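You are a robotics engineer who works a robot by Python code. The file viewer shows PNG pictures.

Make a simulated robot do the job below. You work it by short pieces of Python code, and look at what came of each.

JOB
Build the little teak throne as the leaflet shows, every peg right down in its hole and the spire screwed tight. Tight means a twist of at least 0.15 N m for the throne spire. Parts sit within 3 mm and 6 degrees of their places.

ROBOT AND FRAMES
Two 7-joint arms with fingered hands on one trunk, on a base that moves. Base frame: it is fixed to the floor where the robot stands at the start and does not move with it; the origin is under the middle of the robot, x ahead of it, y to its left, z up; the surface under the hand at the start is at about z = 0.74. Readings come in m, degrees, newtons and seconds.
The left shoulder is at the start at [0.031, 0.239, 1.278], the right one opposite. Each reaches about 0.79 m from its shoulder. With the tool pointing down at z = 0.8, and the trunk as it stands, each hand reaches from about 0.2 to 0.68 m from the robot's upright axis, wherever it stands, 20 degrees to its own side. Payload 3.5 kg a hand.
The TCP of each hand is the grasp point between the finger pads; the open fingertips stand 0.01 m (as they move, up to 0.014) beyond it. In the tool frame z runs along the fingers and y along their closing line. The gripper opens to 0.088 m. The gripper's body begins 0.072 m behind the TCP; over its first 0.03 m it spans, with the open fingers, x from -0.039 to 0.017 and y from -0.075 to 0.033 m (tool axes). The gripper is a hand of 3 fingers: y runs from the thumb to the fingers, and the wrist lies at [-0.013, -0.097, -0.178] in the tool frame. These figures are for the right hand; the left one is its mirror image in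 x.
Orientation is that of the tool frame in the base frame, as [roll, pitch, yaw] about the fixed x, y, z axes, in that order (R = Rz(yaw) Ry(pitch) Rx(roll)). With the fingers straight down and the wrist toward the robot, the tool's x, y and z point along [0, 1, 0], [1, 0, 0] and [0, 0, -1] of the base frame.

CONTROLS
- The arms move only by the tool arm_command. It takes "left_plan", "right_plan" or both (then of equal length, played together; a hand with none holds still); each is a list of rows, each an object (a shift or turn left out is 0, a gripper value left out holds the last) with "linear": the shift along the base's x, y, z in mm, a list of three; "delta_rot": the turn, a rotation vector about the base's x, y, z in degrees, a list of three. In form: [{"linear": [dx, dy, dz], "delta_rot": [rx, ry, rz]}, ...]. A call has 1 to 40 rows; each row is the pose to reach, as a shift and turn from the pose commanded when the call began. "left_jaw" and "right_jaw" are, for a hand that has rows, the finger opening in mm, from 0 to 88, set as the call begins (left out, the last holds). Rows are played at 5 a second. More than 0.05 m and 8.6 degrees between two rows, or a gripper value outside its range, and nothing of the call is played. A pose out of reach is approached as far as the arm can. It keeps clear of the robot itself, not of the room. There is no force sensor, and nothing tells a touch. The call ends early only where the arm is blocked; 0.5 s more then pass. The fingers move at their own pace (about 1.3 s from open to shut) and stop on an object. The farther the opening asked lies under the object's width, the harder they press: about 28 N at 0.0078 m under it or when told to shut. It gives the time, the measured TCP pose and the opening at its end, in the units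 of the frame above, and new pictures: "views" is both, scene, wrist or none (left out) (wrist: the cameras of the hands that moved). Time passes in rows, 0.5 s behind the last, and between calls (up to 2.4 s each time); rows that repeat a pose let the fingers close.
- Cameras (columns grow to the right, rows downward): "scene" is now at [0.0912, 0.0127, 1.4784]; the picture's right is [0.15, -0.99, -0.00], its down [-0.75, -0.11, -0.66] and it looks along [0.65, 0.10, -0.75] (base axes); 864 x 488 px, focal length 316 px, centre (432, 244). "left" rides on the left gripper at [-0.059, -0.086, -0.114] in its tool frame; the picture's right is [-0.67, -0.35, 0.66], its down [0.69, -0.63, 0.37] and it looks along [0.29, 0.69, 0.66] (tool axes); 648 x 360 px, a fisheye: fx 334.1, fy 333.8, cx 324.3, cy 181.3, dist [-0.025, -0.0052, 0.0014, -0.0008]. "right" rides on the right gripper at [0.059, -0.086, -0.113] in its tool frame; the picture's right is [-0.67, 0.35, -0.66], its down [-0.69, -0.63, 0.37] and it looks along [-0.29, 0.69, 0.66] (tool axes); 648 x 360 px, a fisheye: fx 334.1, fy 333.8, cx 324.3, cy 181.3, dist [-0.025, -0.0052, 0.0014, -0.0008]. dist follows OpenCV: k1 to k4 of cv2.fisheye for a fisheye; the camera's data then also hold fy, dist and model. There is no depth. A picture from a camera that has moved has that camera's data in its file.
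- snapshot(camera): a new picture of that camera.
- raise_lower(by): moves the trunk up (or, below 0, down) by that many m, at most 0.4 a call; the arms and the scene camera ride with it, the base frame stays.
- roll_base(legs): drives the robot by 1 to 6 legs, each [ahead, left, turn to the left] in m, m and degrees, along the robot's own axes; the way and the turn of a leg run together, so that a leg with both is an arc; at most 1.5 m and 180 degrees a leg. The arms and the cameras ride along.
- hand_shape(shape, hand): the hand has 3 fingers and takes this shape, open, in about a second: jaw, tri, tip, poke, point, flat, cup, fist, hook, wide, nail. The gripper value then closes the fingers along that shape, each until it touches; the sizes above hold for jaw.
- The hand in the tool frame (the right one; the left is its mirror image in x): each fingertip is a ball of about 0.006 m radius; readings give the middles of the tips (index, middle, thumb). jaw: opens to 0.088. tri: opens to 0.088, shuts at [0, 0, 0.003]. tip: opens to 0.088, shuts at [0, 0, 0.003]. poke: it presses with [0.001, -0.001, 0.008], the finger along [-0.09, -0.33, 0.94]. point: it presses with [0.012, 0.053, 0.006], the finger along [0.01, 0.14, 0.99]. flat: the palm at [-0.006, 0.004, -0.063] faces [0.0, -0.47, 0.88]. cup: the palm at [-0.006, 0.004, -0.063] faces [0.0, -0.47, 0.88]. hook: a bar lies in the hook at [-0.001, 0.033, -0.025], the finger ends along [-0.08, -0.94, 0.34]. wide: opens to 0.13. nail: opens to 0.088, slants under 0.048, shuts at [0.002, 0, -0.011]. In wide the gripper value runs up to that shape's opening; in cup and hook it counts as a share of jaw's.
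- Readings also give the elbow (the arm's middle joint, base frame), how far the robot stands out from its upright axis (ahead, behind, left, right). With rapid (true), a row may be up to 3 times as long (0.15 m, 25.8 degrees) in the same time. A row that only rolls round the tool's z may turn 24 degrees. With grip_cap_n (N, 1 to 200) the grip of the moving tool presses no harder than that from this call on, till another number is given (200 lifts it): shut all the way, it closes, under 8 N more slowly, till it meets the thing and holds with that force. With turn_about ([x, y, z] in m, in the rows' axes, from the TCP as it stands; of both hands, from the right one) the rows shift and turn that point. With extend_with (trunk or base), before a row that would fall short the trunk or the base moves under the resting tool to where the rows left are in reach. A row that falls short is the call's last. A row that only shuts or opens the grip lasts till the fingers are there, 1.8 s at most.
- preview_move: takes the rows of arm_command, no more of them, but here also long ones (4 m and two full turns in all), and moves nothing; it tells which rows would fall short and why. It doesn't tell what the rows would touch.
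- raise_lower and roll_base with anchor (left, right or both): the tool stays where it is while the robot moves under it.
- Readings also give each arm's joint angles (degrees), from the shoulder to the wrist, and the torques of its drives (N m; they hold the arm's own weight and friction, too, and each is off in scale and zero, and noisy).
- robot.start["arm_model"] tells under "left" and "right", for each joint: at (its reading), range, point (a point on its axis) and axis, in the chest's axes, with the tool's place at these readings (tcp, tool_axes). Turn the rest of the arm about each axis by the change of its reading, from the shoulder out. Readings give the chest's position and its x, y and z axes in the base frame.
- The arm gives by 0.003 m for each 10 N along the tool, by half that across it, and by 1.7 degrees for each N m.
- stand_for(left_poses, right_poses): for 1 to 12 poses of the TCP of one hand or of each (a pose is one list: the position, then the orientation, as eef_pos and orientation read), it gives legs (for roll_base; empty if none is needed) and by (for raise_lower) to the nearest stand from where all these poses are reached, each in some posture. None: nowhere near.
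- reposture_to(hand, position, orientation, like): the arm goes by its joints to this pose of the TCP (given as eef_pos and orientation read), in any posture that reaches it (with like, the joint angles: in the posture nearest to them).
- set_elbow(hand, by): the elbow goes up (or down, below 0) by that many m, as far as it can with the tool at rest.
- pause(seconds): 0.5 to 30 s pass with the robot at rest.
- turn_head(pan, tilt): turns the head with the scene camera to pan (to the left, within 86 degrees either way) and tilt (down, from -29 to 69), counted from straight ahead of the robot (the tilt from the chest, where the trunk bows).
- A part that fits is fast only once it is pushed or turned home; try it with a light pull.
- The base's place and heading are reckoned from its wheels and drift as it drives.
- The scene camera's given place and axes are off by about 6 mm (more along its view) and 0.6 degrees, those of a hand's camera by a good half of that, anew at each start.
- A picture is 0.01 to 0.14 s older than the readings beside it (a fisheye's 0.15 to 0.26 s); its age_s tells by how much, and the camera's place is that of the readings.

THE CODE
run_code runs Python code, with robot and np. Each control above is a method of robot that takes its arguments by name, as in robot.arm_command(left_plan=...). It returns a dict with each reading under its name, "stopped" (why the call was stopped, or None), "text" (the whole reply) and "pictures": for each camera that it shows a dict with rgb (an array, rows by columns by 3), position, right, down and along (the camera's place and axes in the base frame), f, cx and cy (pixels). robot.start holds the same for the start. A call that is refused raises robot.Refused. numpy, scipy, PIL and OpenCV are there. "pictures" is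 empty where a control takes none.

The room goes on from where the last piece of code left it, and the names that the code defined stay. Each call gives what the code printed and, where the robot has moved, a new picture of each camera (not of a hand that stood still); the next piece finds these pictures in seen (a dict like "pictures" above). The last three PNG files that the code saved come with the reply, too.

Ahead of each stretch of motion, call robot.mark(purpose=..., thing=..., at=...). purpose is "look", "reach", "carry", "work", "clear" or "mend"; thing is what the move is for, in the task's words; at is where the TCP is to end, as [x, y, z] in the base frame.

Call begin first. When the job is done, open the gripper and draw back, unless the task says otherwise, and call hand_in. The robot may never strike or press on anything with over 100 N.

Request:
begin()

```text
The code runs in /workdir/runs/start0.
time: 0.0
left_eef_pos: [0.4812, 0.199, 1.0828]
left_orientation: [-179.9, 0.0, 90.0]
left_gripper_width: 0.0879
left_shape: jaw
left_fingertips: [[-0.0053, 0.0486, 0.0018], [0.0088, 0.0491, 0.0031], [0.0009, -0.0493, 0.0007]]
left_joint angles: [34.0, 1.4, 4.9, 117.8, 56.3, -145.7, 62.0]
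left_joint torques: [10.2, 0.51, -0.63, 2.33, 0.04, 0.24, -0.05]
left_elbow: [0.207, 0.2305, 1.0351]
right_eef_pos: [0.4225, -0.1998, 1.0757]
right_orientation: [-179.9, -0.1, 90.0]
right_gripper_width: 0.0875
right_shape: jaw
right_fingertips: [[0.0045, 0.0487, 0.0016], [-0.009, 0.05, 0.0029], [0.0002, -0.05, 0.0014]]
right_joint angles: [27.4, -10.5, 8.3, 130.6, 53.1, -155.1, 57.2]
right_joint torques: [8.29, -0.4, -0.63, 2.97, 0.06, 0.24, 0.16]
right_elbow: [0.172, -0.1772, 1.0165]
trunk travel left (down, up): [-0.35, 0.105]
robot x, y, heading: [0.001, -0.0017, -0.0]
stands out: [0.545, 0.23, 0.302, 0.309]
chest position: [-0.0188, -0.0005, 1.2752]
chest axes: [[0.9995, 0.0, -0.0328], [0.0, 1.0, -0.0002], [0.0328, 0.0002, 0.9995]]
head pan, tilt: [8.5, 47.1]
at 0 s; pictures: scene, right, left
```

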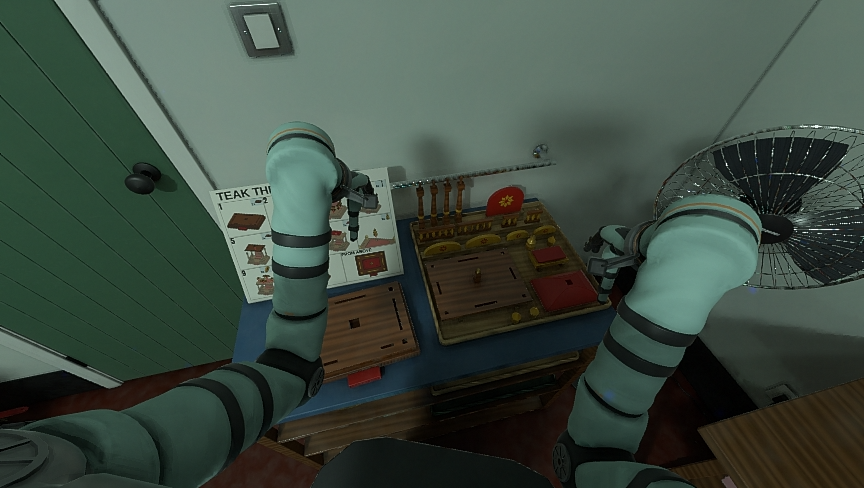

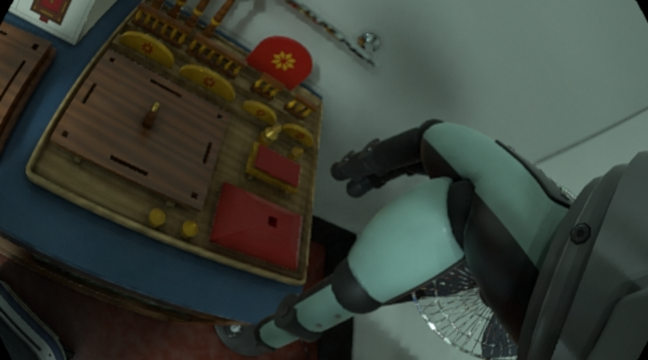

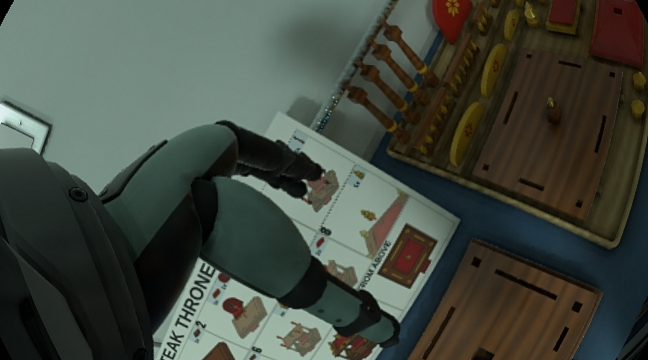

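```python
import cv2, pickle
from PIL import Image
print(robot.start.keys())
P=robot.start['pictures']
for k,v in P.items():
    print(k,{a:b for a,b in v.items() if a!='rgb'}, v['rgb'].shape)
def crop(p,box,s,name,gain=1.0):
    im=p['rgb'] if isinstance(p,dict) else p
    x0,y0,x1,y1=box
    c=im[y0:y1,x0:x1]
    c=cv2.resize(c,None,fx=s,fy=s,interpolation=cv2.INTER_CUBIC)
    c=np.clip(c.astype(float)*gain,0,255).astype(np.uint8)
    Image.fromarray(c).save(name)
crop(P['scene'],(400,160,640,360),5,'a.png',1.6)
crop(P['scene'],(200,150,440,400),4,'b.png',1.4)
print(robot.start['arm_model'])
```

```text
dict_keys(['stopped', 'text', 'time', 'left_eef_pos', 'left_orientation', 'left_gripper_width', 'left_shape', 'left_fingertips', 'left_joint angles', 'left_joint torques', 'left_elbow', 'right_eef_pos', 'right_orientation', 'right_gripper_width', 'right_shape', 'right_fingertips', 'right_joint angles', 'right_joint torques', 'right_elbow', 'trunk travel left (down, up)', 'robot x, y, heading', 'stands out', 'chest position', 'chest axes', 'head pan, tilt', 'pictures', 'arm_model'])
scene {'position': array([0.0912, 0.0127, 1.4784]), 'right': array([ 0.1482, -0.9889, -0.0047]), 'down': array([-0.7464, -0.1087, -0.6566]), 'along': array([ 0.6488,  0.1008, -0.7542]), 'f': 315.9, 'cx': 432.0, 'cy': 244.0, 'age_s': 0.023} (488, 864, 3)
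right {'position': array([ 0.3377, -0.1395,  1.19  ]), 'right': array([ 0.3488, -0.6696,  0.6557]), 'down': array([-0.6297, -0.6856, -0.3653]), 'along': array([ 0.6942, -0.2854, -0.6608]), 'f': 334.1, 'cx': 324.3, 'cy': 181.3, 'fy': 333.8, 'dist': array([-0.025 , -0.0052,  0.0014, -0.0008]), 'model': 'fisheye', 'age_s': 0.223} (360, 648, 3)
left {'position': array([0.3949, 0.1405, 1.1962]), 'right': array([-0.349 , -0.6697, -0.6556]), 'down': array([-0.6306,  0.6852, -0.3643]), 'along': array([ 0.6932,  0.2862, -0.6615]), 'f': 334.1, 'cx': 324.3, 'cy': 181.3, 'fy': 333.8, 'dist': array([-0.025 , -0.0052,  0.0014, -0.0008]), 'model': 'fisheye', 'age_s': 0.235} (360, 648, 3)
{'left': {'at': [34.0, 1.43, 4.91, 117.77, 56.3, -145.66, 62.0], 'range': [[-66.0, 170.0], [-23.0, 147.0], [-147.0, 147.0], [2.0, 144.0], [-164.0, 164.0], [-164.0, 164.0], [-172.0, 172.0]], 'point': [[0.0374, 0.1728, 0.0012], [0.0485, 0.2392, 0.0044], [0.0973, 0.2371, -0.0716], [0.2353, 0.2298, -0.2333], [0.3052, 0.2226, -0.168], [0.4004, 0.2109, 0.0011], [0.435, 0.2109, -0.0417]], 'axis': [[0.0006, -0.9553, -0.2957], [0.8279, -0.1653, 0.5359], [-0.5399, 0.0236, 0.8414], [-0.0804, -0.9965, -0.0236], [-0.4898, 0.0601, -0.8698], [-0.909, -0.4067, -0.0913], [-0.6283, -0.0002, 0.778]], 'slides': [False, False, False, False, False, False, False], 'tcp': [0.5032, 0.1983, -0.1734], 'tool_axes': [[-0.0001, 1.0, 0.0002], [0.9994, 0.0001, 0.0335], [0.0335, 0.0002, -0.9994]]}, 'right': {'at': [27.43, -10.51, 8.27, 130.58, 53.12, -155.12, 57.2], 'range': [[-66.0, 170.0], [-23.0, 147.0], [-147.0, 147.0], [2.0, 144.0], [-164.0, 164.0], [-164.0, 164.0], [-172.0, 172.0]], 'point': [[0.0374, -0.1732, 0.0011], [0.0466, -0.2399, 0.0033], [0.0836, -0.2208, -0.0769], [0.1962, -0.1763, -0.2519], [0.2609, -0.1846, -0.1816],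 [0.3433, -0.2121, -0.0077], [0.3778, -0.2121, -0.0504]], 'axis': [[-0.0006, -0.9554, 0.2954], [-0.8867, -0.1361, -0.4418], [0.4096, 0.2119, -0.8873], [0.0846, -0.9773, -0.1943], [0.4234, -0.1412, 0.8949], [0.8806, -0.469, 0.0683], [0.6284, 0.0001, -0.7779]], 'slides': [False, False, False, False, False, False, False], 'tcp': [0.4461, -0.1994, -0.1821], 'tool_axes': [[-0.0002, 1.0, 0.0], [0.9994, 0.0001, 0.0337], [0.0337, 0.0, -0.9994]]}}
at 0 s; pictures: a.png, b.png
```

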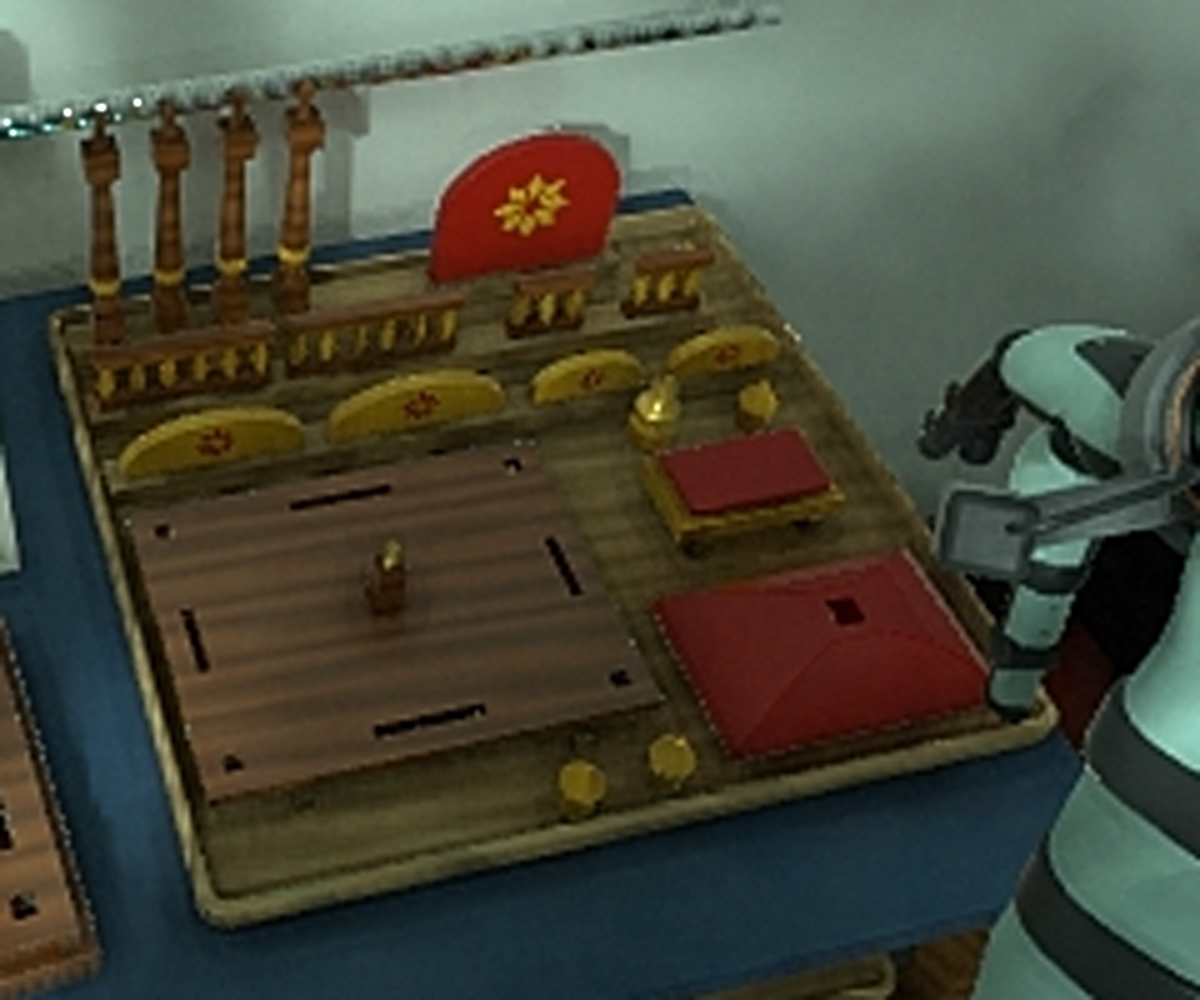

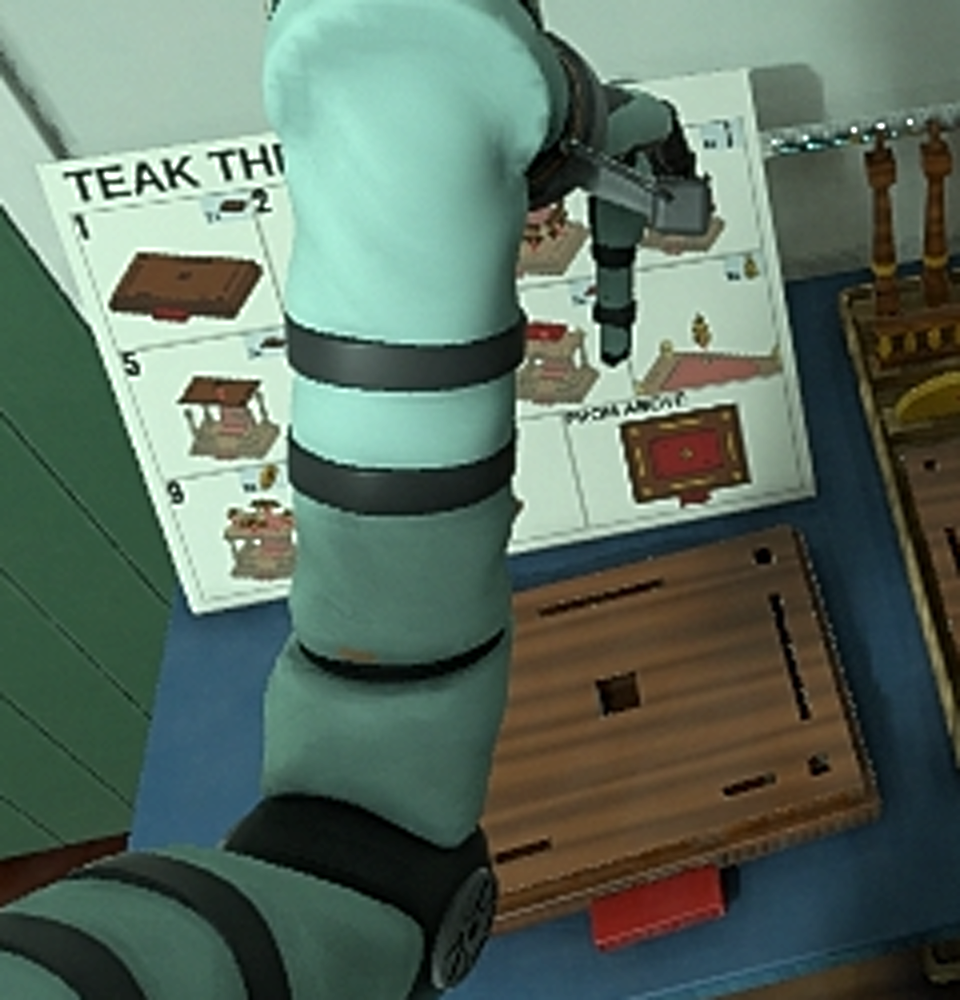

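```python
crop(P['left'],(140,90,470,360),4,'a.png',1.6)
crop(P['left'],(330,0,648,360),3.5,'b.png',1.8)
crop(P['right'],(0,0,340,300),4,'c.png',1.8)
```

```text
at 0 s; pictures: a.png, b.png, c.png
```

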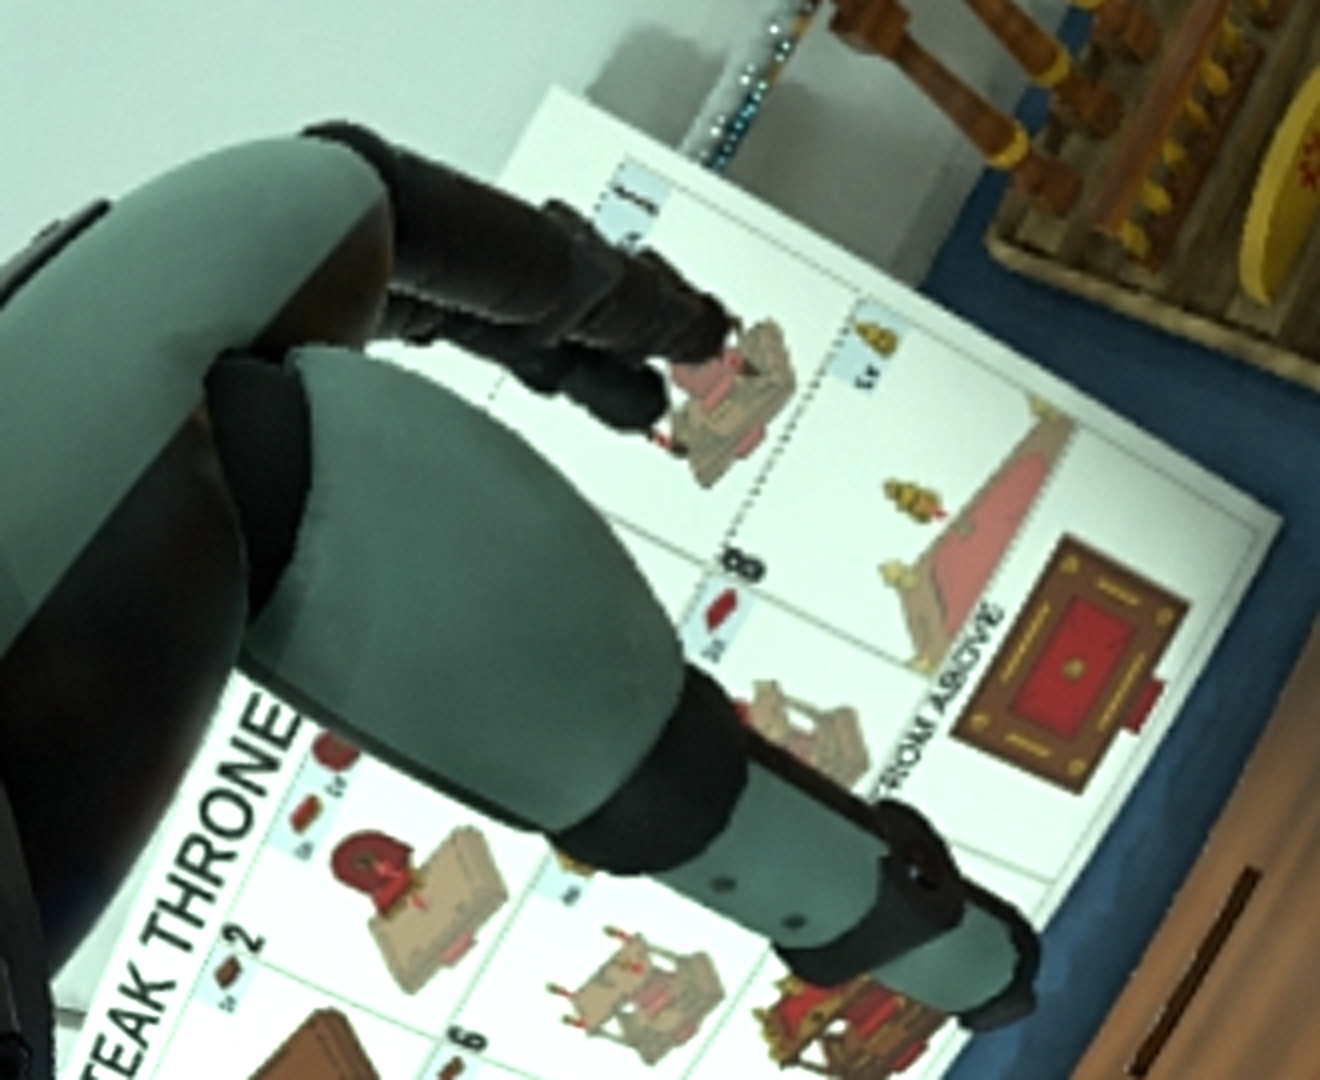

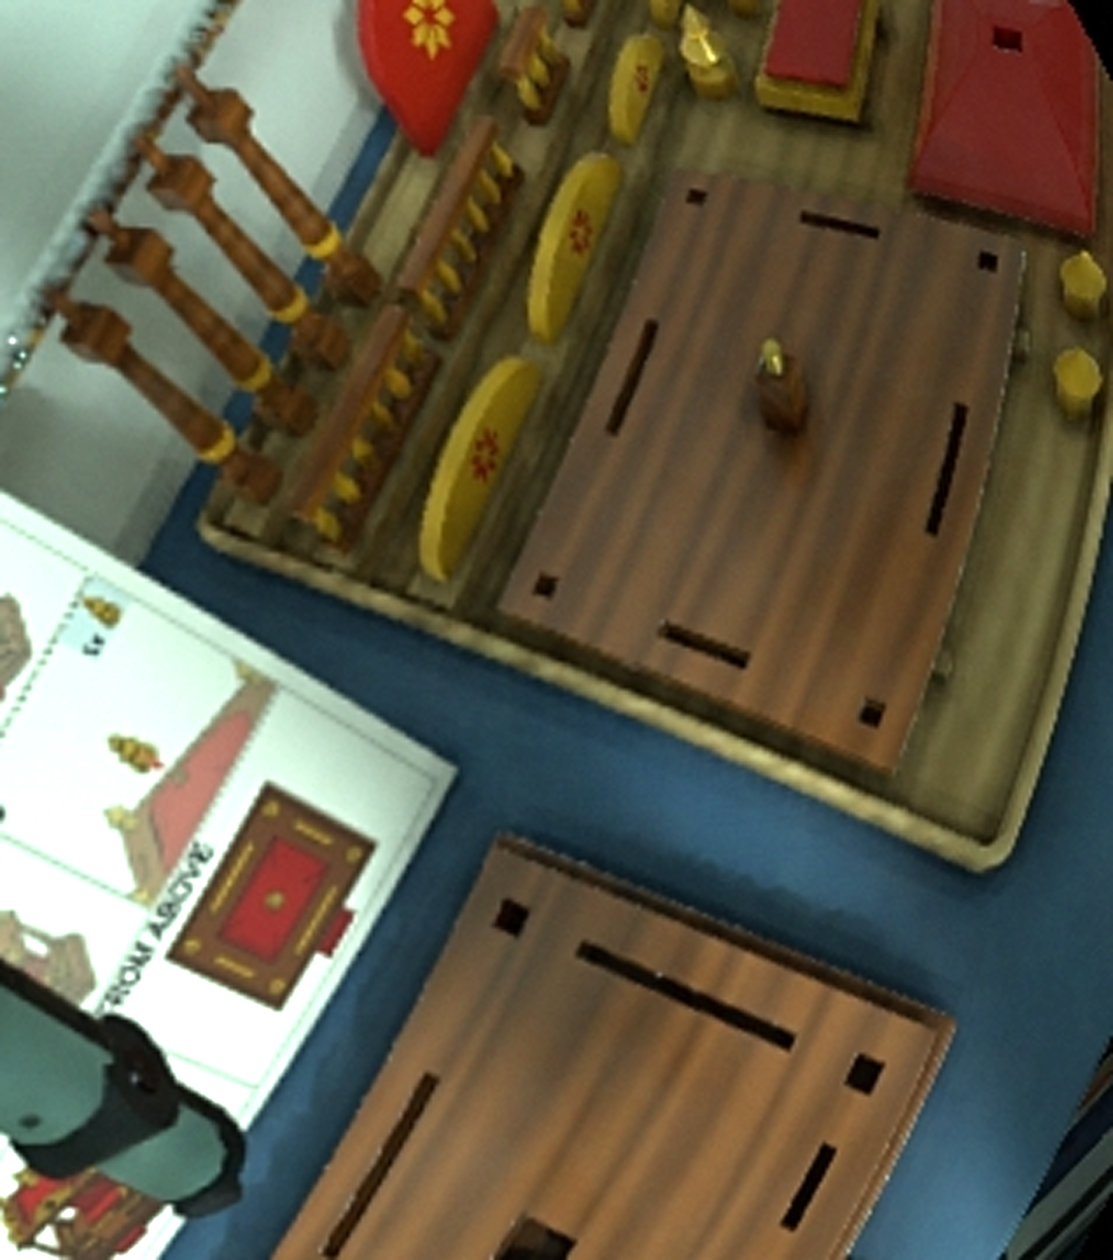

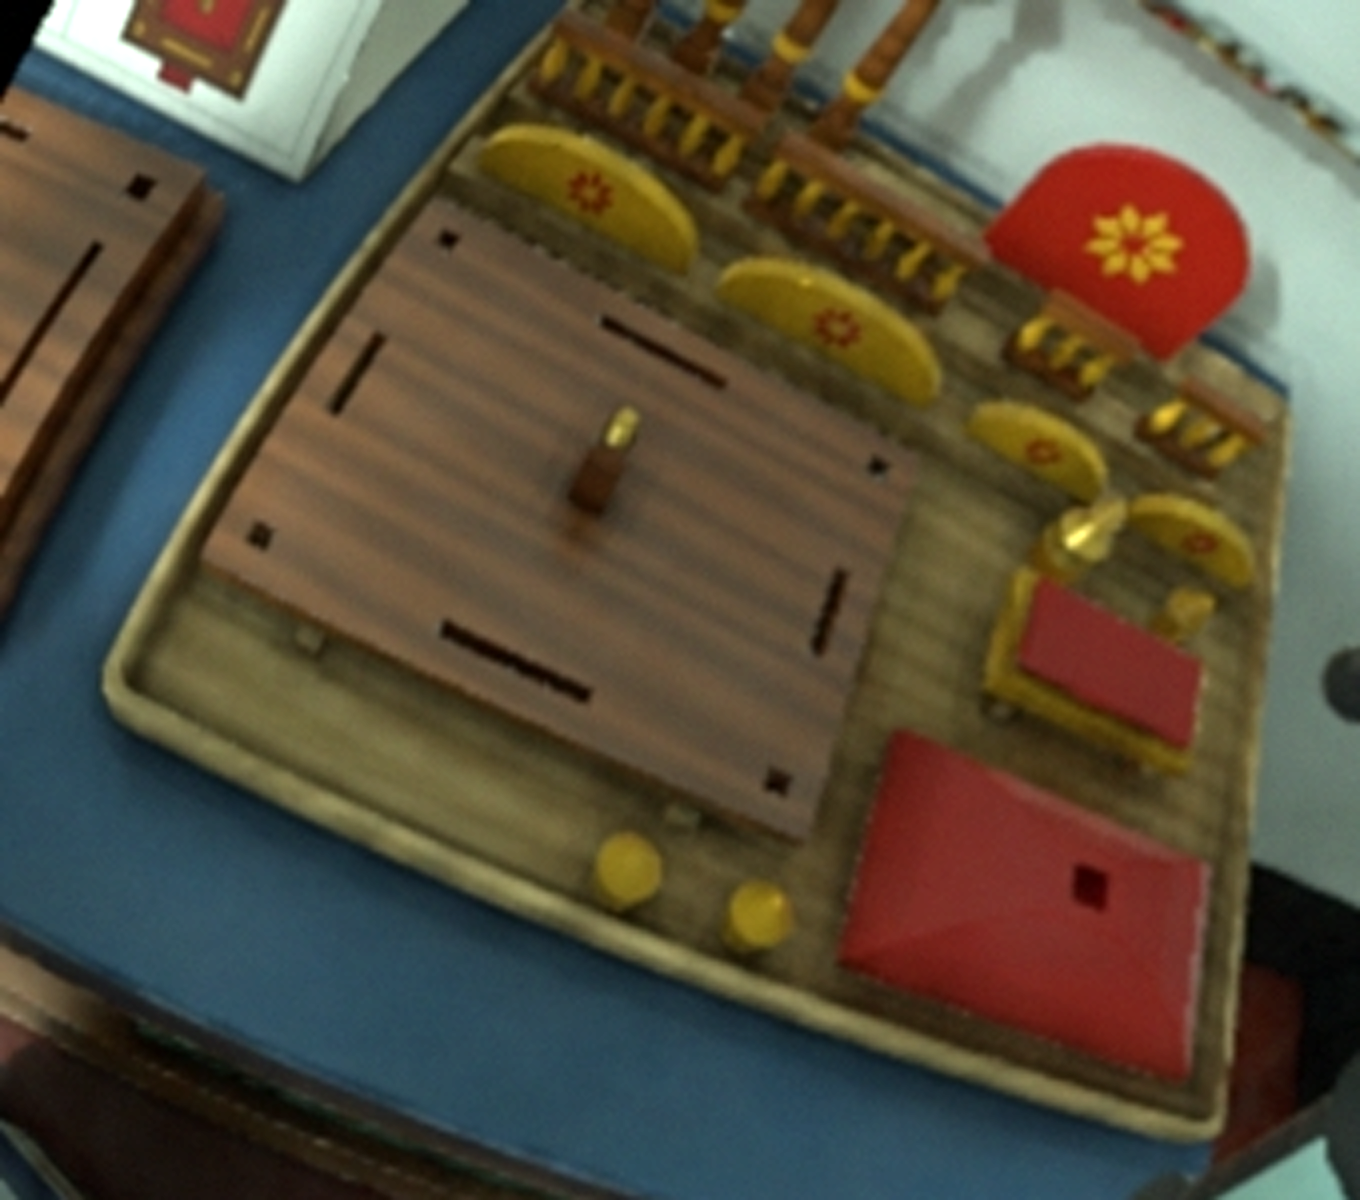

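```python
lib = r'''
import numpy as np, cv2, pickle
from PIL import Image
from scipy.spatial.transform import Rotation as Rot
from scipy.optimize import least_squares
def camR(p): return np.array([p['right'],p['down'],p['along']],float)
def proj(p,X):
    X=np.asarray(X,float); sh=X.shape[:-1]; X=X.reshape(-1,3)
    c=(X-p['position'])@camR(p).T
    if p.get('model')=='fisheye':
        r=np.hypot(c[:,0],c[:,1])+1e-12; th=np.arctan2(r,c[:,2]); k=p['dist']
        td=th*(1+k[0]*th**2+k[1]*th**4+k[2]*th**6+k[3]*th**8)
        u=p['f']*td*c[:,0]/r+p['cx']; v=p['fy']*td*c[:,1]/r+p['cy']
    else:
        u=p['f']*c[:,0]/c[:,2]+p['cx']; v=p['f']*c[:,1]/c[:,2]+p['cy']
    return np.stack([u,v],-1).reshape(sh+(2,))
def ray(p,uv):
    uv=np.asarray(uv,float); sh=uv.shape[:-1]; uv=uv.reshape(-1,2)
    if p.get('model')=='fisheye':
        x=(uv[:,0]-p['cx'])/p['f']; y=(uv[:,1]-p['cy'])/p['fy']; td=np.hypot(x,y)+1e-12; th=td.copy(); k=p['dist']
        for i in range(12): th=td/(1+k[0]*th**2+k[1]*th**4+k[2]*th**6+k[3]*th**8)
        c=np.stack([np.sin(th)*x/td,np.sin(th)*y/td,np.cos(th)],-1)
    else:
        c=np.stack([(uv[:,0]-p['cx'])/p['f'],(uv[:,1]-p['cy'])/p['f'],np.ones(len(uv))],-1); c/=np.linalg.norm(c,axis=1)[:,None]
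    d=c@np.linalg.inv(camR(p)).T
    return (d/np.linalg.norm(d,axis=1)[:,None]).reshape(sh+(3,))
def onz(p,uv,z):
    d=ray(p,uv); t=(z-p['position'][2])/d[...,2]
    return p['position']+d*t[...,None]
def tri(obs):
    A=np.zeros((3,3));b=np.zeros(3)
    for p,uv in obs:
        d=ray(p,uv); M=np.eye(3)-np.outer(d,d); A+=M; b+=M@p['position']
    X=np.linalg.solve(A,b)
    return X,[np.round(proj(p,X)-np.array(uv),1).tolist() for p,uv in obs]
def tone(im,gain=1.0,gam=1.0):
    return (np.clip((im.astype(float)/255*gain),0,1)**gam*255).astype(np.uint8)
def save(im,name): Image.fromarray(im).save(name)
def warp(p,X):
    uv=proj(p,X).astype(np.float32)
    return cv2.remap(p['rgb'],uv[...,0],uv[...,1],cv2.INTER_CUBIC)
def top(p,z,xr,yr,res=0.0005,gain=1.6,grid=0.02,gam=1.0):
    xs=np.arange(xr[1],xr[0],-res); ys=np.arange(yr[1],yr[0],-res)
    X=np.stack(np.broadcast_arrays(xs[:,None],ys[None,:],z),-1)
    im=tone(warp(p,X),gain,gam).copy()
    if grid:
        for x in np.arange(np.ceil(xr[0]/grid)*grid,xr[1],grid):
            r=int(round((xr[1]-x)/res)); cv2.line(im,(0,r),(12,r),(0,255,255),1); cv2.putText(im,'%.0f'%(x*1000),(14,r+4),0,0.4,(0,255,255),1)
            for y in np.arange(np.ceil(yr[0]/grid)*grid,yr[1],grid):
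                c=int(round((yr[1]-y)/res)); cv2.circle(im,(c,r),1,(0,255,255),-1)
        for y in np.arange(np.ceil(yr[0]/grid)*grid,yr[1],grid):
            c=int(round((yr[1]-y)/res)); cv2.line(im,(c,0),(c,12),(0,255,255),1); cv2.putText(im,'%.0f'%(y*1000),(c-12,26),0,0.4,(0,255,255),1)
    return im
'''
open('lib.py','w').write(lib); exec(lib)
S0,L0,R0=P['scene'],P['left'],P['right']
# roof corner holes
def cA(x,y): return (400+(x+.5)/5-.5,160+(y+.5)/5-.5)
def cL(x,y): return (330+(x+.5)/3.5-.5,(y+.5)/3.5-.5)
def cR(x,y): return ((x+.5)/4-.5,(y+.5)/4-.5)
def cB(x,y): return (200+(x+.5)/4-.5,150+(y+.5)/4-.5)
for n,a,l,r in [('roof BL',(163,531),(545,585),(447,239)),('roof BR',(513,465),(696,196),(877,466)),('roof FL',(233,763),(872,713),(259,536)),('roof FR',(620,678),(987,261),(778,781)),('stud',(393,548),(771,345),(627,413)),('dome',(845,610),(1007,39),(1090,888))]:
    print(n,tri([(S0,cA(*a)),(L0,cL(*l)),(R0,cR(*r))]), tri([(L0,cL(*l)),(R0,cR(*r))]))
print('base BR',tri([(S0,cB(763,555)),(L0,cL(511,917)),(R0,cR(140,187))]))
print('base FR',tri([(S0,cB(819,765)),(L0,cL(864,1073))]))
print('leaflet BR',tri([(S0,cB(817,494)),(L0,cL(457,768)),(R0,cR(297,181))]))
print('leaflet TR',tri([(S0,cB(748,69)),(L0,(140+555/4,90+86/4))]))
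print('pillar top 1',tri([(S0,cA(99,120)),(L0,cL(55,297))]))
save(top(S0,0.77,(0.3,0.8),(-0.35,0.5),0.0006,grid=0.05),'a.png')
```

```text
roof BL (array([0.63016901, 0.09675141, 0.76247879]), [[-0.2, -1.2], [0.5, 0.3], [-0.8, 1.4]]) (array([0.630638  , 0.096948  , 0.76481967]), [[-0.3, -0.4], [-0.4, 0.2]])
roof BR (array([ 0.7121159 , -0.09926037,  0.75990739]), [[-0.4, -1.7], [0.8, 0.4], [-0.9, 1.9]]) (array([ 0.71290415, -0.09797582,  0.76274546]), [[-0.3, -0.4], [-0.4, 0.3]])
roof FL (array([0.49093347, 0.0393354 , 0.75965706]), [[0.1, -1.2], [0.1, 1.1], [-0.4, 1.5]]) (array([0.4913315 , 0.03924292, 0.76333503]), [[-0.0, -0.1], [-0.1, 0.0]])
roof FR (array([ 0.57445097, -0.15815077,  0.75575799]), [[0.0, -1.5], [0.3, 0.9], [-0.7, 1.8]]) (array([ 0.57465656, -0.15693065,  0.75983178]), [[-0.2, -0.3], [-0.3, 0.2]])
stud (array([ 0.60103993, -0.02976133,  0.81255994]), [[-0.2, -1.8], [0.7, 0.8], [-1.2, 2.3]]) (array([ 0.60182709, -0.02901421,  0.81579872]), [[-0.4, -0.6], [-0.5, 0.4]])
dome (array([ 0.61940389, -0.27312483,  0.77922858]), [[0.2, -1.6], [0.4, 0.9], [-1.0, 1.5]]) (array([ 0.61988285, -0.27192529,  0.78245817]), [[-0.2, -0.3], [-0.3, 0.2]])
base BR (array([0.52951346, 0.19239955, 0.77585182]), [[0.1, -0.9], [0.0, 0.6], [-0.5, 1.1]])
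base FR (array([0.39523023, 0.12590995, 0.76660998]), [[0.7, -0.2], [-0.6, 1.3]])
leaflet BR (array([0.60643776, 0.17573597, 0.74276116]), [[-0.3, -1.0], [0.7, 0.4], [-0.3, 1.0]])
leaflet TR (array([0.74942169, 0.23322597, 0.99667662]), [[-0.6, -0.2], [1.1, -0.7]])
pillar top 1 (array([0.79215664, 0.15703207, 0.91942207]), [[-0.2, -0.5], [1.1, 0.3]])
at 0 s; pictures: a.png
```

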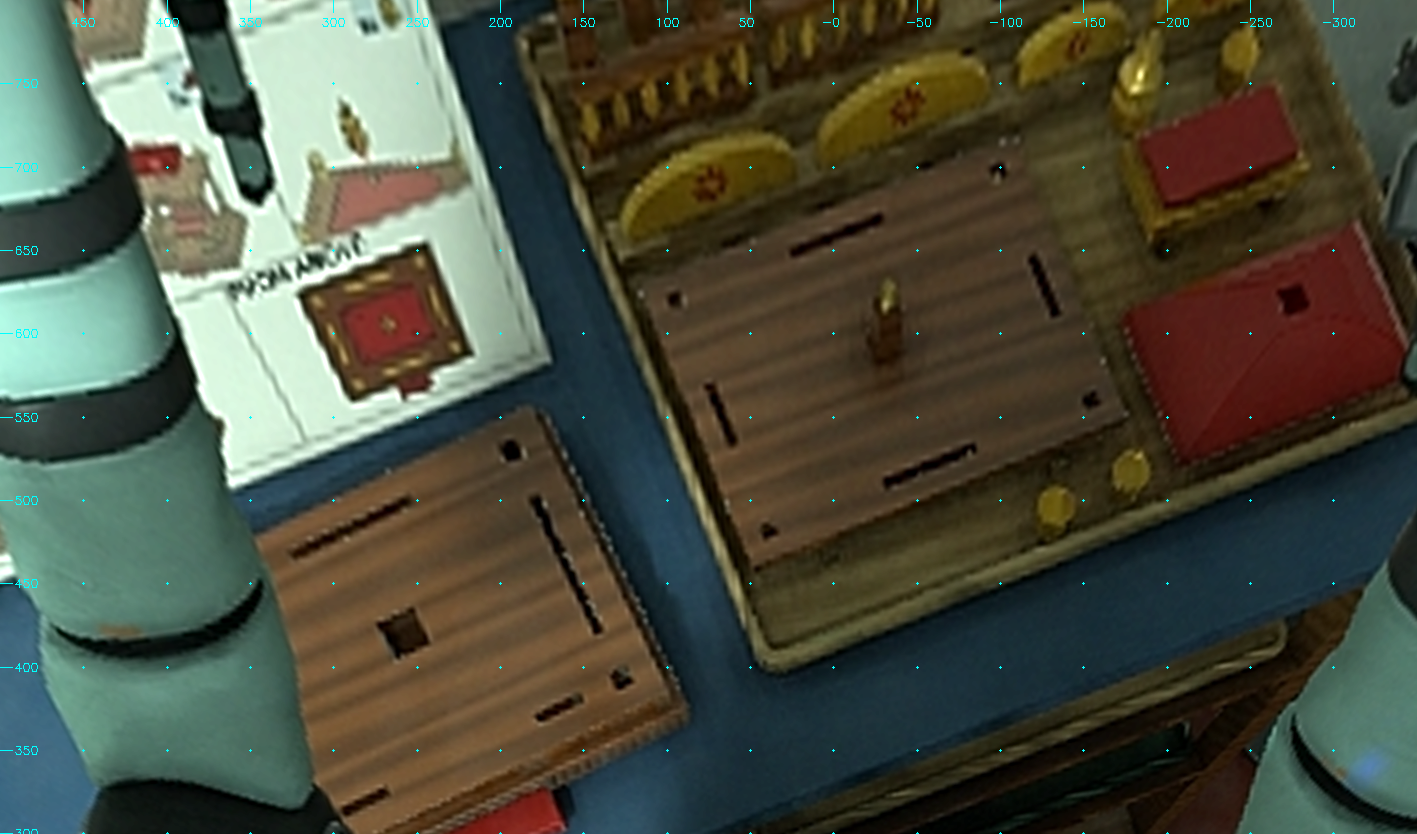

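```python
th=np.radians(22.8); U=np.array([np.cos(th),np.sin(th),0]); V=np.array([-np.sin(th),np.cos(th),0])
def uv(X): return np.round([X@U,X@V,X[2]],3)
for n,px in [('front edge',(310,416)),('front edge',(430,384)),('front edge',(590,345)),('back right corner',(537,198)),('back',(402,220)),('left edge',(234,352)),('left edge',(243,303))]:
    print(n,uv(onz(S0,px,0.74)))
# robot base front
for px in [(370,439),(440,443),(320,470)]:
    print('base',[uv(onz(S0,px,z)) for z in (0.3,0.6,0.9)])
# rail line from planes
def plane(p,a,b):
    n=np.cross(ray(p,a),ray(p,b)); n/=np.linalg.norm(n); return n,n@p['position']
n1,d1=plane(S0,(400,186),(550,164)); n2,d2=plane(R0,(286,2),(372,63)); n3,d3=plane(L0,(320,128),(392,4))
for vv in (-0.1,-0.4):
    for (na,da),(nb,db) in [((n1,d1),(n2,d2)),((n1,d1),(n3,d3))]:
        print('rail',uv(np.linalg.solve(np.array([na,nb,V]),[da,db,vv])))
print('rail knob',uv(tri([(S0,(541,151)),(R0,(370,42))])[0]))
pts={}
for n,ob in [('back flower',[(S0,cA(531,205)),(R0,cR(1135,245)),(L0,cL(430,20))]),
 ('pil1 top',[(S0,cA(99,120)),(L0,cL(55,297))]),('pil4 top',[(S0,cA(307,88)),(L0,cL(184,74))]),
 ('pil4 ring',[(S0,cA(294,258)),(L0,cL(324,246)),(R0,cR(860,90))]),
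 ('crest1',[(S0,cA(214,441)),(L0,cL(485,457)),(R0,cR(590,192))]),
 ('crest2',[(S0,cA(421,405)),(L0,cL(581,233)),(R0,cR(838,328))]),
 ('crest3',[(S0,cA(592,378)),(L0,cL(642,78)),(R0,cR(1043,451))]),
 ('crest4',[(S0,cA(728,354)),(R0,cR(1201,542))]),
 ('srail2',[(S0,cA(672,258)),(R0,cR(1226,409))]),
 ('seat',[(S0,cA(745,470)),(R0,cR(1112,663))]),
 ('spire tip',[(S0,cA(663,378)),(L0,cL(690,10)),(R0,cR(1120,503))]),
 ('fin1',[(S0,cA(582,782)),(L0,cL(1076,372)),(R0,cR(629,864))]),
 ('base c',[(S0,cB(618,693)),(L0,cL(533,1247))]),
 ]:
    X,r=tri(ob); pts[n]=X; print(n,uv(X),r)
```

```text
front edge [0.312 0.188 0.74 ]
front edge [ 0.312 -0.072  0.74 ]
front edge [ 0.303 -0.469  0.74 ]
back right corner [ 0.829 -0.592  0.74 ]
back [ 0.84  -0.108  0.74 ]
left edge [0.499 0.365 0.74 ]
left edge [0.637 0.362 0.74 ]
base [array([0.328, 0.127, 0.3  ]), array([0.267, 0.089, 0.6  ]), array([0.206, 0.05 , 0.9  ])]
base [array([ 0.262, -0.088,  0.3  ]), array([ 0.218, -0.072,  0.6  ]), array([ 0.174, -0.055,  0.9  ])]
base [array([0.284, 0.285, 0.3  ]), array([0.234, 0.207, 0.6  ]), array([0.185, 0.128, 0.9  ])]
rail [ 0.821 -0.1    0.896]
rail [ 0.754 -0.1    0.95 ]
rail [ 0.772 -0.4    0.93 ]
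rail [ 0.649 -0.4    1.027]
rail knob [ 0.814 -0.543  0.947]
back flower [ 0.782 -0.438  0.807] [[-0.8, -1.3], [-1.6, 1.9], [0.4, -1.1]]
pil1 top [ 0.791 -0.162  0.919] [[-0.2, -0.5], [1.1, 0.3]]
pil4 top [ 0.791 -0.285  0.919] [[-0.2, -0.8], [1.5, 0.5]]
pil4 ring [ 0.782 -0.28   0.8  ] [[-0.9, -1.8], [1.3, -0.9], [-1.8, 2.0]]
crest1 [ 0.665 -0.198  0.775] [[-0.1, -1.0], [0.1, -0.2], [-1.3, 1.4]]
crest2 [ 0.665 -0.325  0.773] [[-0.5, -1.4], [0.5, -0.3], [-1.2, 1.9]]
crest3 [ 0.665 -0.437  0.768] [[-0.5, -1.6], [0.7, -0.1], [-1.1, 1.9]]
crest4 [ 0.622 -0.498  0.813] [[0.8, -0.9], [-2.0, 0.4]]
srail2 [ 0.692 -0.493  0.826] [[0.7, -0.7], [-1.6, 0.2]]
seat [ 0.547 -0.47   0.805] [[0.4, -1.2], [-1.9, 1.2]]
spire tip [ 0.636 -0.466  0.792] [[0.2, -2.1], [0.8, 0.4], [-2.1, 1.8]]
fin1 [ 0.417 -0.324  0.755] [[0.2, -1.7], [0.3, 1.7], [-0.5, 1.8]]
base c [0.49  0.073 0.765] [[1.0, 0.1], [-1.4, 1.3]]
at 0 s; pictures: none, as the robot has not moved
```

```python
for px in [(5,285),(40,315),(65,350)]:
    print([np.round(onz(R0,px,z),3) for z in (0.15,0.3,0.5)])
def W(u,v,z): return (u*U+v*V+np.array([0,0,z]))
def pose(u,v,z,yaw=0): return list(W(u,v,z))+[180,0,90+22.8+yaw]
rp=[pose(.785,-.162,.89),pose(.785,-.285,.89),pose(.785,-.44,.84),pose(.72,-.54,.79),pose(.47,-.49,.78),pose(.42,-.32,.765),pose(.49,.075,.79),pose(.49,.075,1.0),pose(.415,.18,.9),pose(.565,.18,.96),pose(.49,.18,.81,90)]
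r=robot.stand_for(right_poses=rp); print(r['text'])
r=robot.stand_for(right_poses=rp[:6]); print(r['text'])
r=robot.stand_for(left_poses=rp[:2]+rp[6:10],right_poses=rp[2:8]); print(r['text'])
crop(R0,(0,240,200,360),4,'a.png',2.5)
crop(S0,(200,330,700,488),2.5,'b.png',2.5)
```

```text
[array([0.229, 0.098, 0.15 ]), array([0.245, 0.064, 0.3  ]), array([0.266, 0.018, 0.5  ])]
[array([ 0.247, -0.038,  0.15 ]), array([ 0.26 , -0.053,  0.3  ]), array([ 0.278, -0.072,  0.5  ])]
[array([ 0.218, -0.154,  0.15 ]), array([ 0.235, -0.152,  0.3  ]), array([ 0.258, -0.149,  0.5  ])]
legs: [[0.075, -0.15, 0.0], [0.0, 0.0, 90.0]]
by: -0.1
legs: [[0.075, -0.15, 0.0], [0.0, 0.0, 90.0]]
by: -0.1
legs: None
by: None
at 0 s; pictures: scene, a.png, b.png
```

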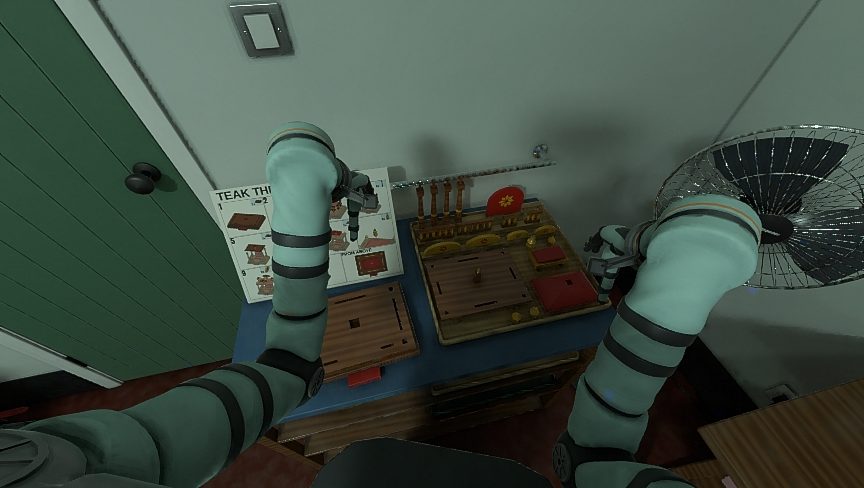

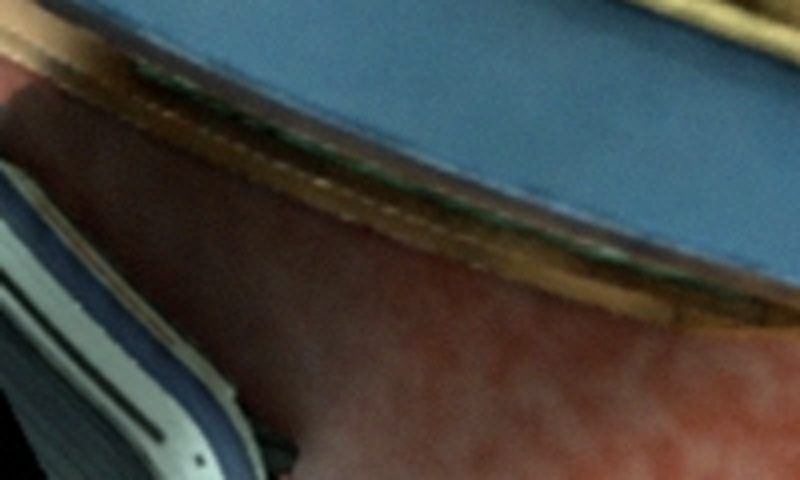

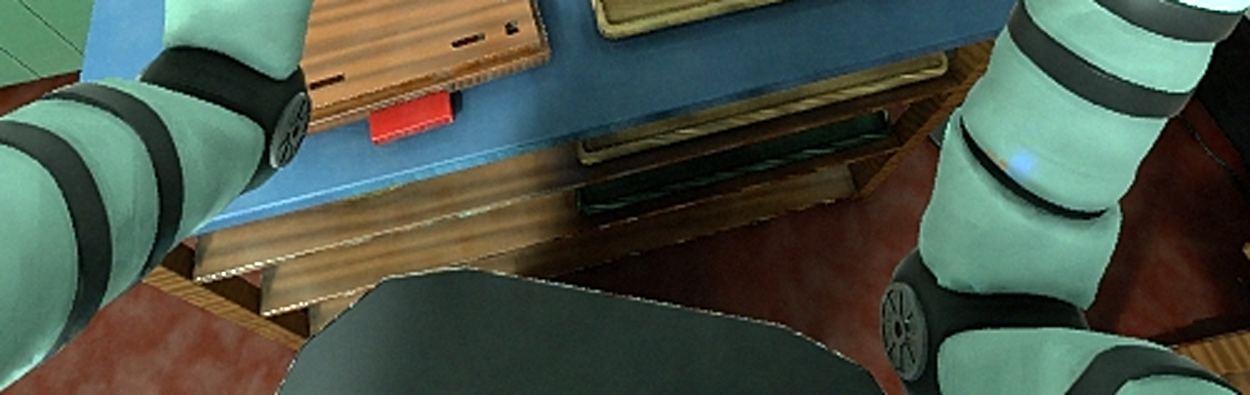

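```python
import time
for x in (0.66,0.70,0.74,0.78,0.82):
    r=robot.stand_for(right_poses=[[x,-0.24,0.80,180,0,90]]); print(x,r['text'].replace('\n',' '))
r=robot.preview_move(right_plan=[{"linear":[290,-40,-270]}]); print(r['text'])
r=robot.preview_move(right_plan=[{"linear":[340,-40,-270]}]); print(r['text'])
print(r.keys())
```

```text
0.66 legs: [] by: -0.3
0.7 legs: [] by: -0.3
0.74 legs: [[0.0, 0.0, 15.0]] by: -0.3
0.78 legs: [[0.075, -0.075, 0.0], [0.0, 0.0, 15.0]] by: -0.2
0.82 legs: [[0.075, -0.075, 0.0], [0.0, 0.0, 15.0]] by: -0.3
right hand would fall short: row 1 (row 1: the arm is stretched; short by 0.066 m and 0.0 degrees; the last pose is in reach with the trunk moved by -0.2 m; with extend_with the robot looks for a place from which the rows are in reach)
right fingertips at the last pose, as now bent (base frame): [[0.762, -0.234, 0.806], [0.763, -0.248, 0.805], [0.663, -0.239, 0.807]]
right hand would fall short: row 1 (row 1: the arm is stretched; short by 0.11 m and 0.0 degrees; the last pose is in reach with the trunk moved by -0.25 m; with extend_with the robot looks for a place from which the rows are in reach)
right fingertips at the last pose, as now bent (base frame): [[0.812, -0.234, 0.806], [0.813, -0.248, 0.805], [0.713, -0.239, 0.807]]
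dict_keys(['stopped', 'text', 'right hand would fall short', 'right fingertips at the last pose, as now bent (base frame)', 'pictures'])
at 0 s; pictures: scene
```

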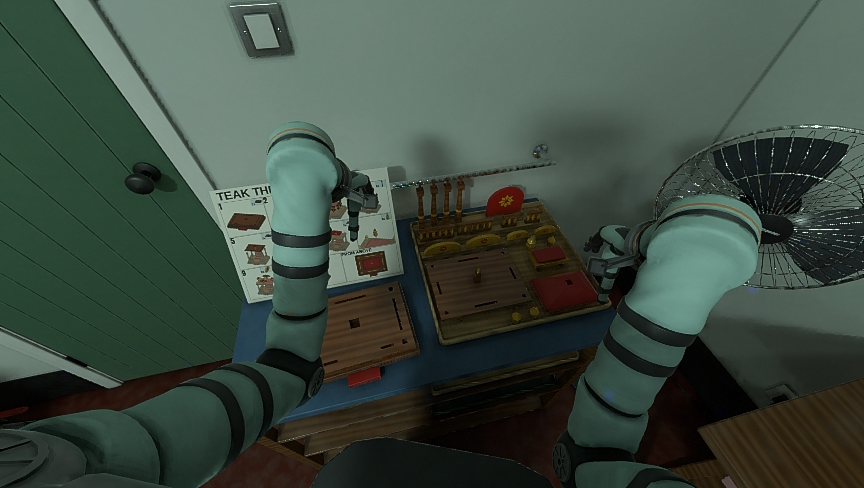

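```python
for z in (0.80,0.89):
  for x in (0.68,0.72,0.76,0.79,0.82,0.85):
    r=robot.preview_move(right_plan=[{"linear":[(x-0.4225)*1000,-40,(z-1.0757)*1000]}]); print(z,x,r['text'].split('\n')[0][28:230])
```

```text
0.8 0.68  row 1 (row 1: the arm is stretched; short by 0.037 m and 0.0 degrees; the last pose is in reach with the trunk moved by -0.15 m; with extend_with the robot looks for a place from which the rows are in 
0.8 0.72  row 1 (row 1: the arm is stretched; short by 0.074 m and 0.0 degrees; the last pose is in reach with the trunk moved by -0.2 m; with extend_with the robot looks for a place from which the rows are in r
0.8 0.76  row 1 (row 1: the arm is stretched; short by 0.11 m and 0.0 degrees; the last pose is in reach with the trunk moved by -0.25 m; with extend_with the robot looks for a place from which the rows are in r
0.8 0.79  row 1 (row 1: the arm is stretched; short by 0.137 m and 0.0 degrees; the last pose is in reach with the trunk moved by -0.3 m; with extend_with the robot looks for a place from which the rows are in r
0.8 0.82  row 1 (row 1: the arm is stretched; short by 0.165 m and 0.0 degrees; the last pose is in reach with the trunk moved by -0.3 m; with extend_with the robot looks for a place from which the rows are in r
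0.8 0.85  row 1 (row 1: the arm is stretched; short by 0.193 m and 0.0 degrees; no clear posture reaches the last pose from here; it does with the base 0.1 m ahead and 0.0 to the left and the trunk moved by -0.3
0.89 0.68 
0.89 0.72  row 1 (row 1: the arm is stretched; short by 0.035 m and 0.0 degrees; the last pose is in reach with the trunk moved by -0.15 m; with extend_with the robot looks for a place from which the rows are in 
0.89 0.76  row 1 (row 1: the arm is stretched; short by 0.074 m and 0.0 degrees; the last pose is in reach with the trunk moved by -0.25 m; with extend_with the robot looks for a place from which the rows are in 
0.89 0.79  row 1 (row 1: the arm is stretched; short by 0.102 m and 0.0 degrees; the last pose is in reach with the trunk moved by -0.3 m; with extend_with the robot looks for a place from which the rows are in r
0.89 0.82  row 1 (row 1: the arm is stretched; short by 0.13 m and 0.0 degrees; the last pose is in reach with the trunk moved by -0.3 m; with extend_with the robot looks for a place from which the rows are in re
0.89 0.85  row 1 (row 1: the arm is stretched; short by 0.159 m and 0.0 degrees; no clear posture reaches the last pose from here; it does with the base 0.1 m ahead and 0.0 to the left and the trunk moved by -0.3
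at 0 s; pictures: scene
```

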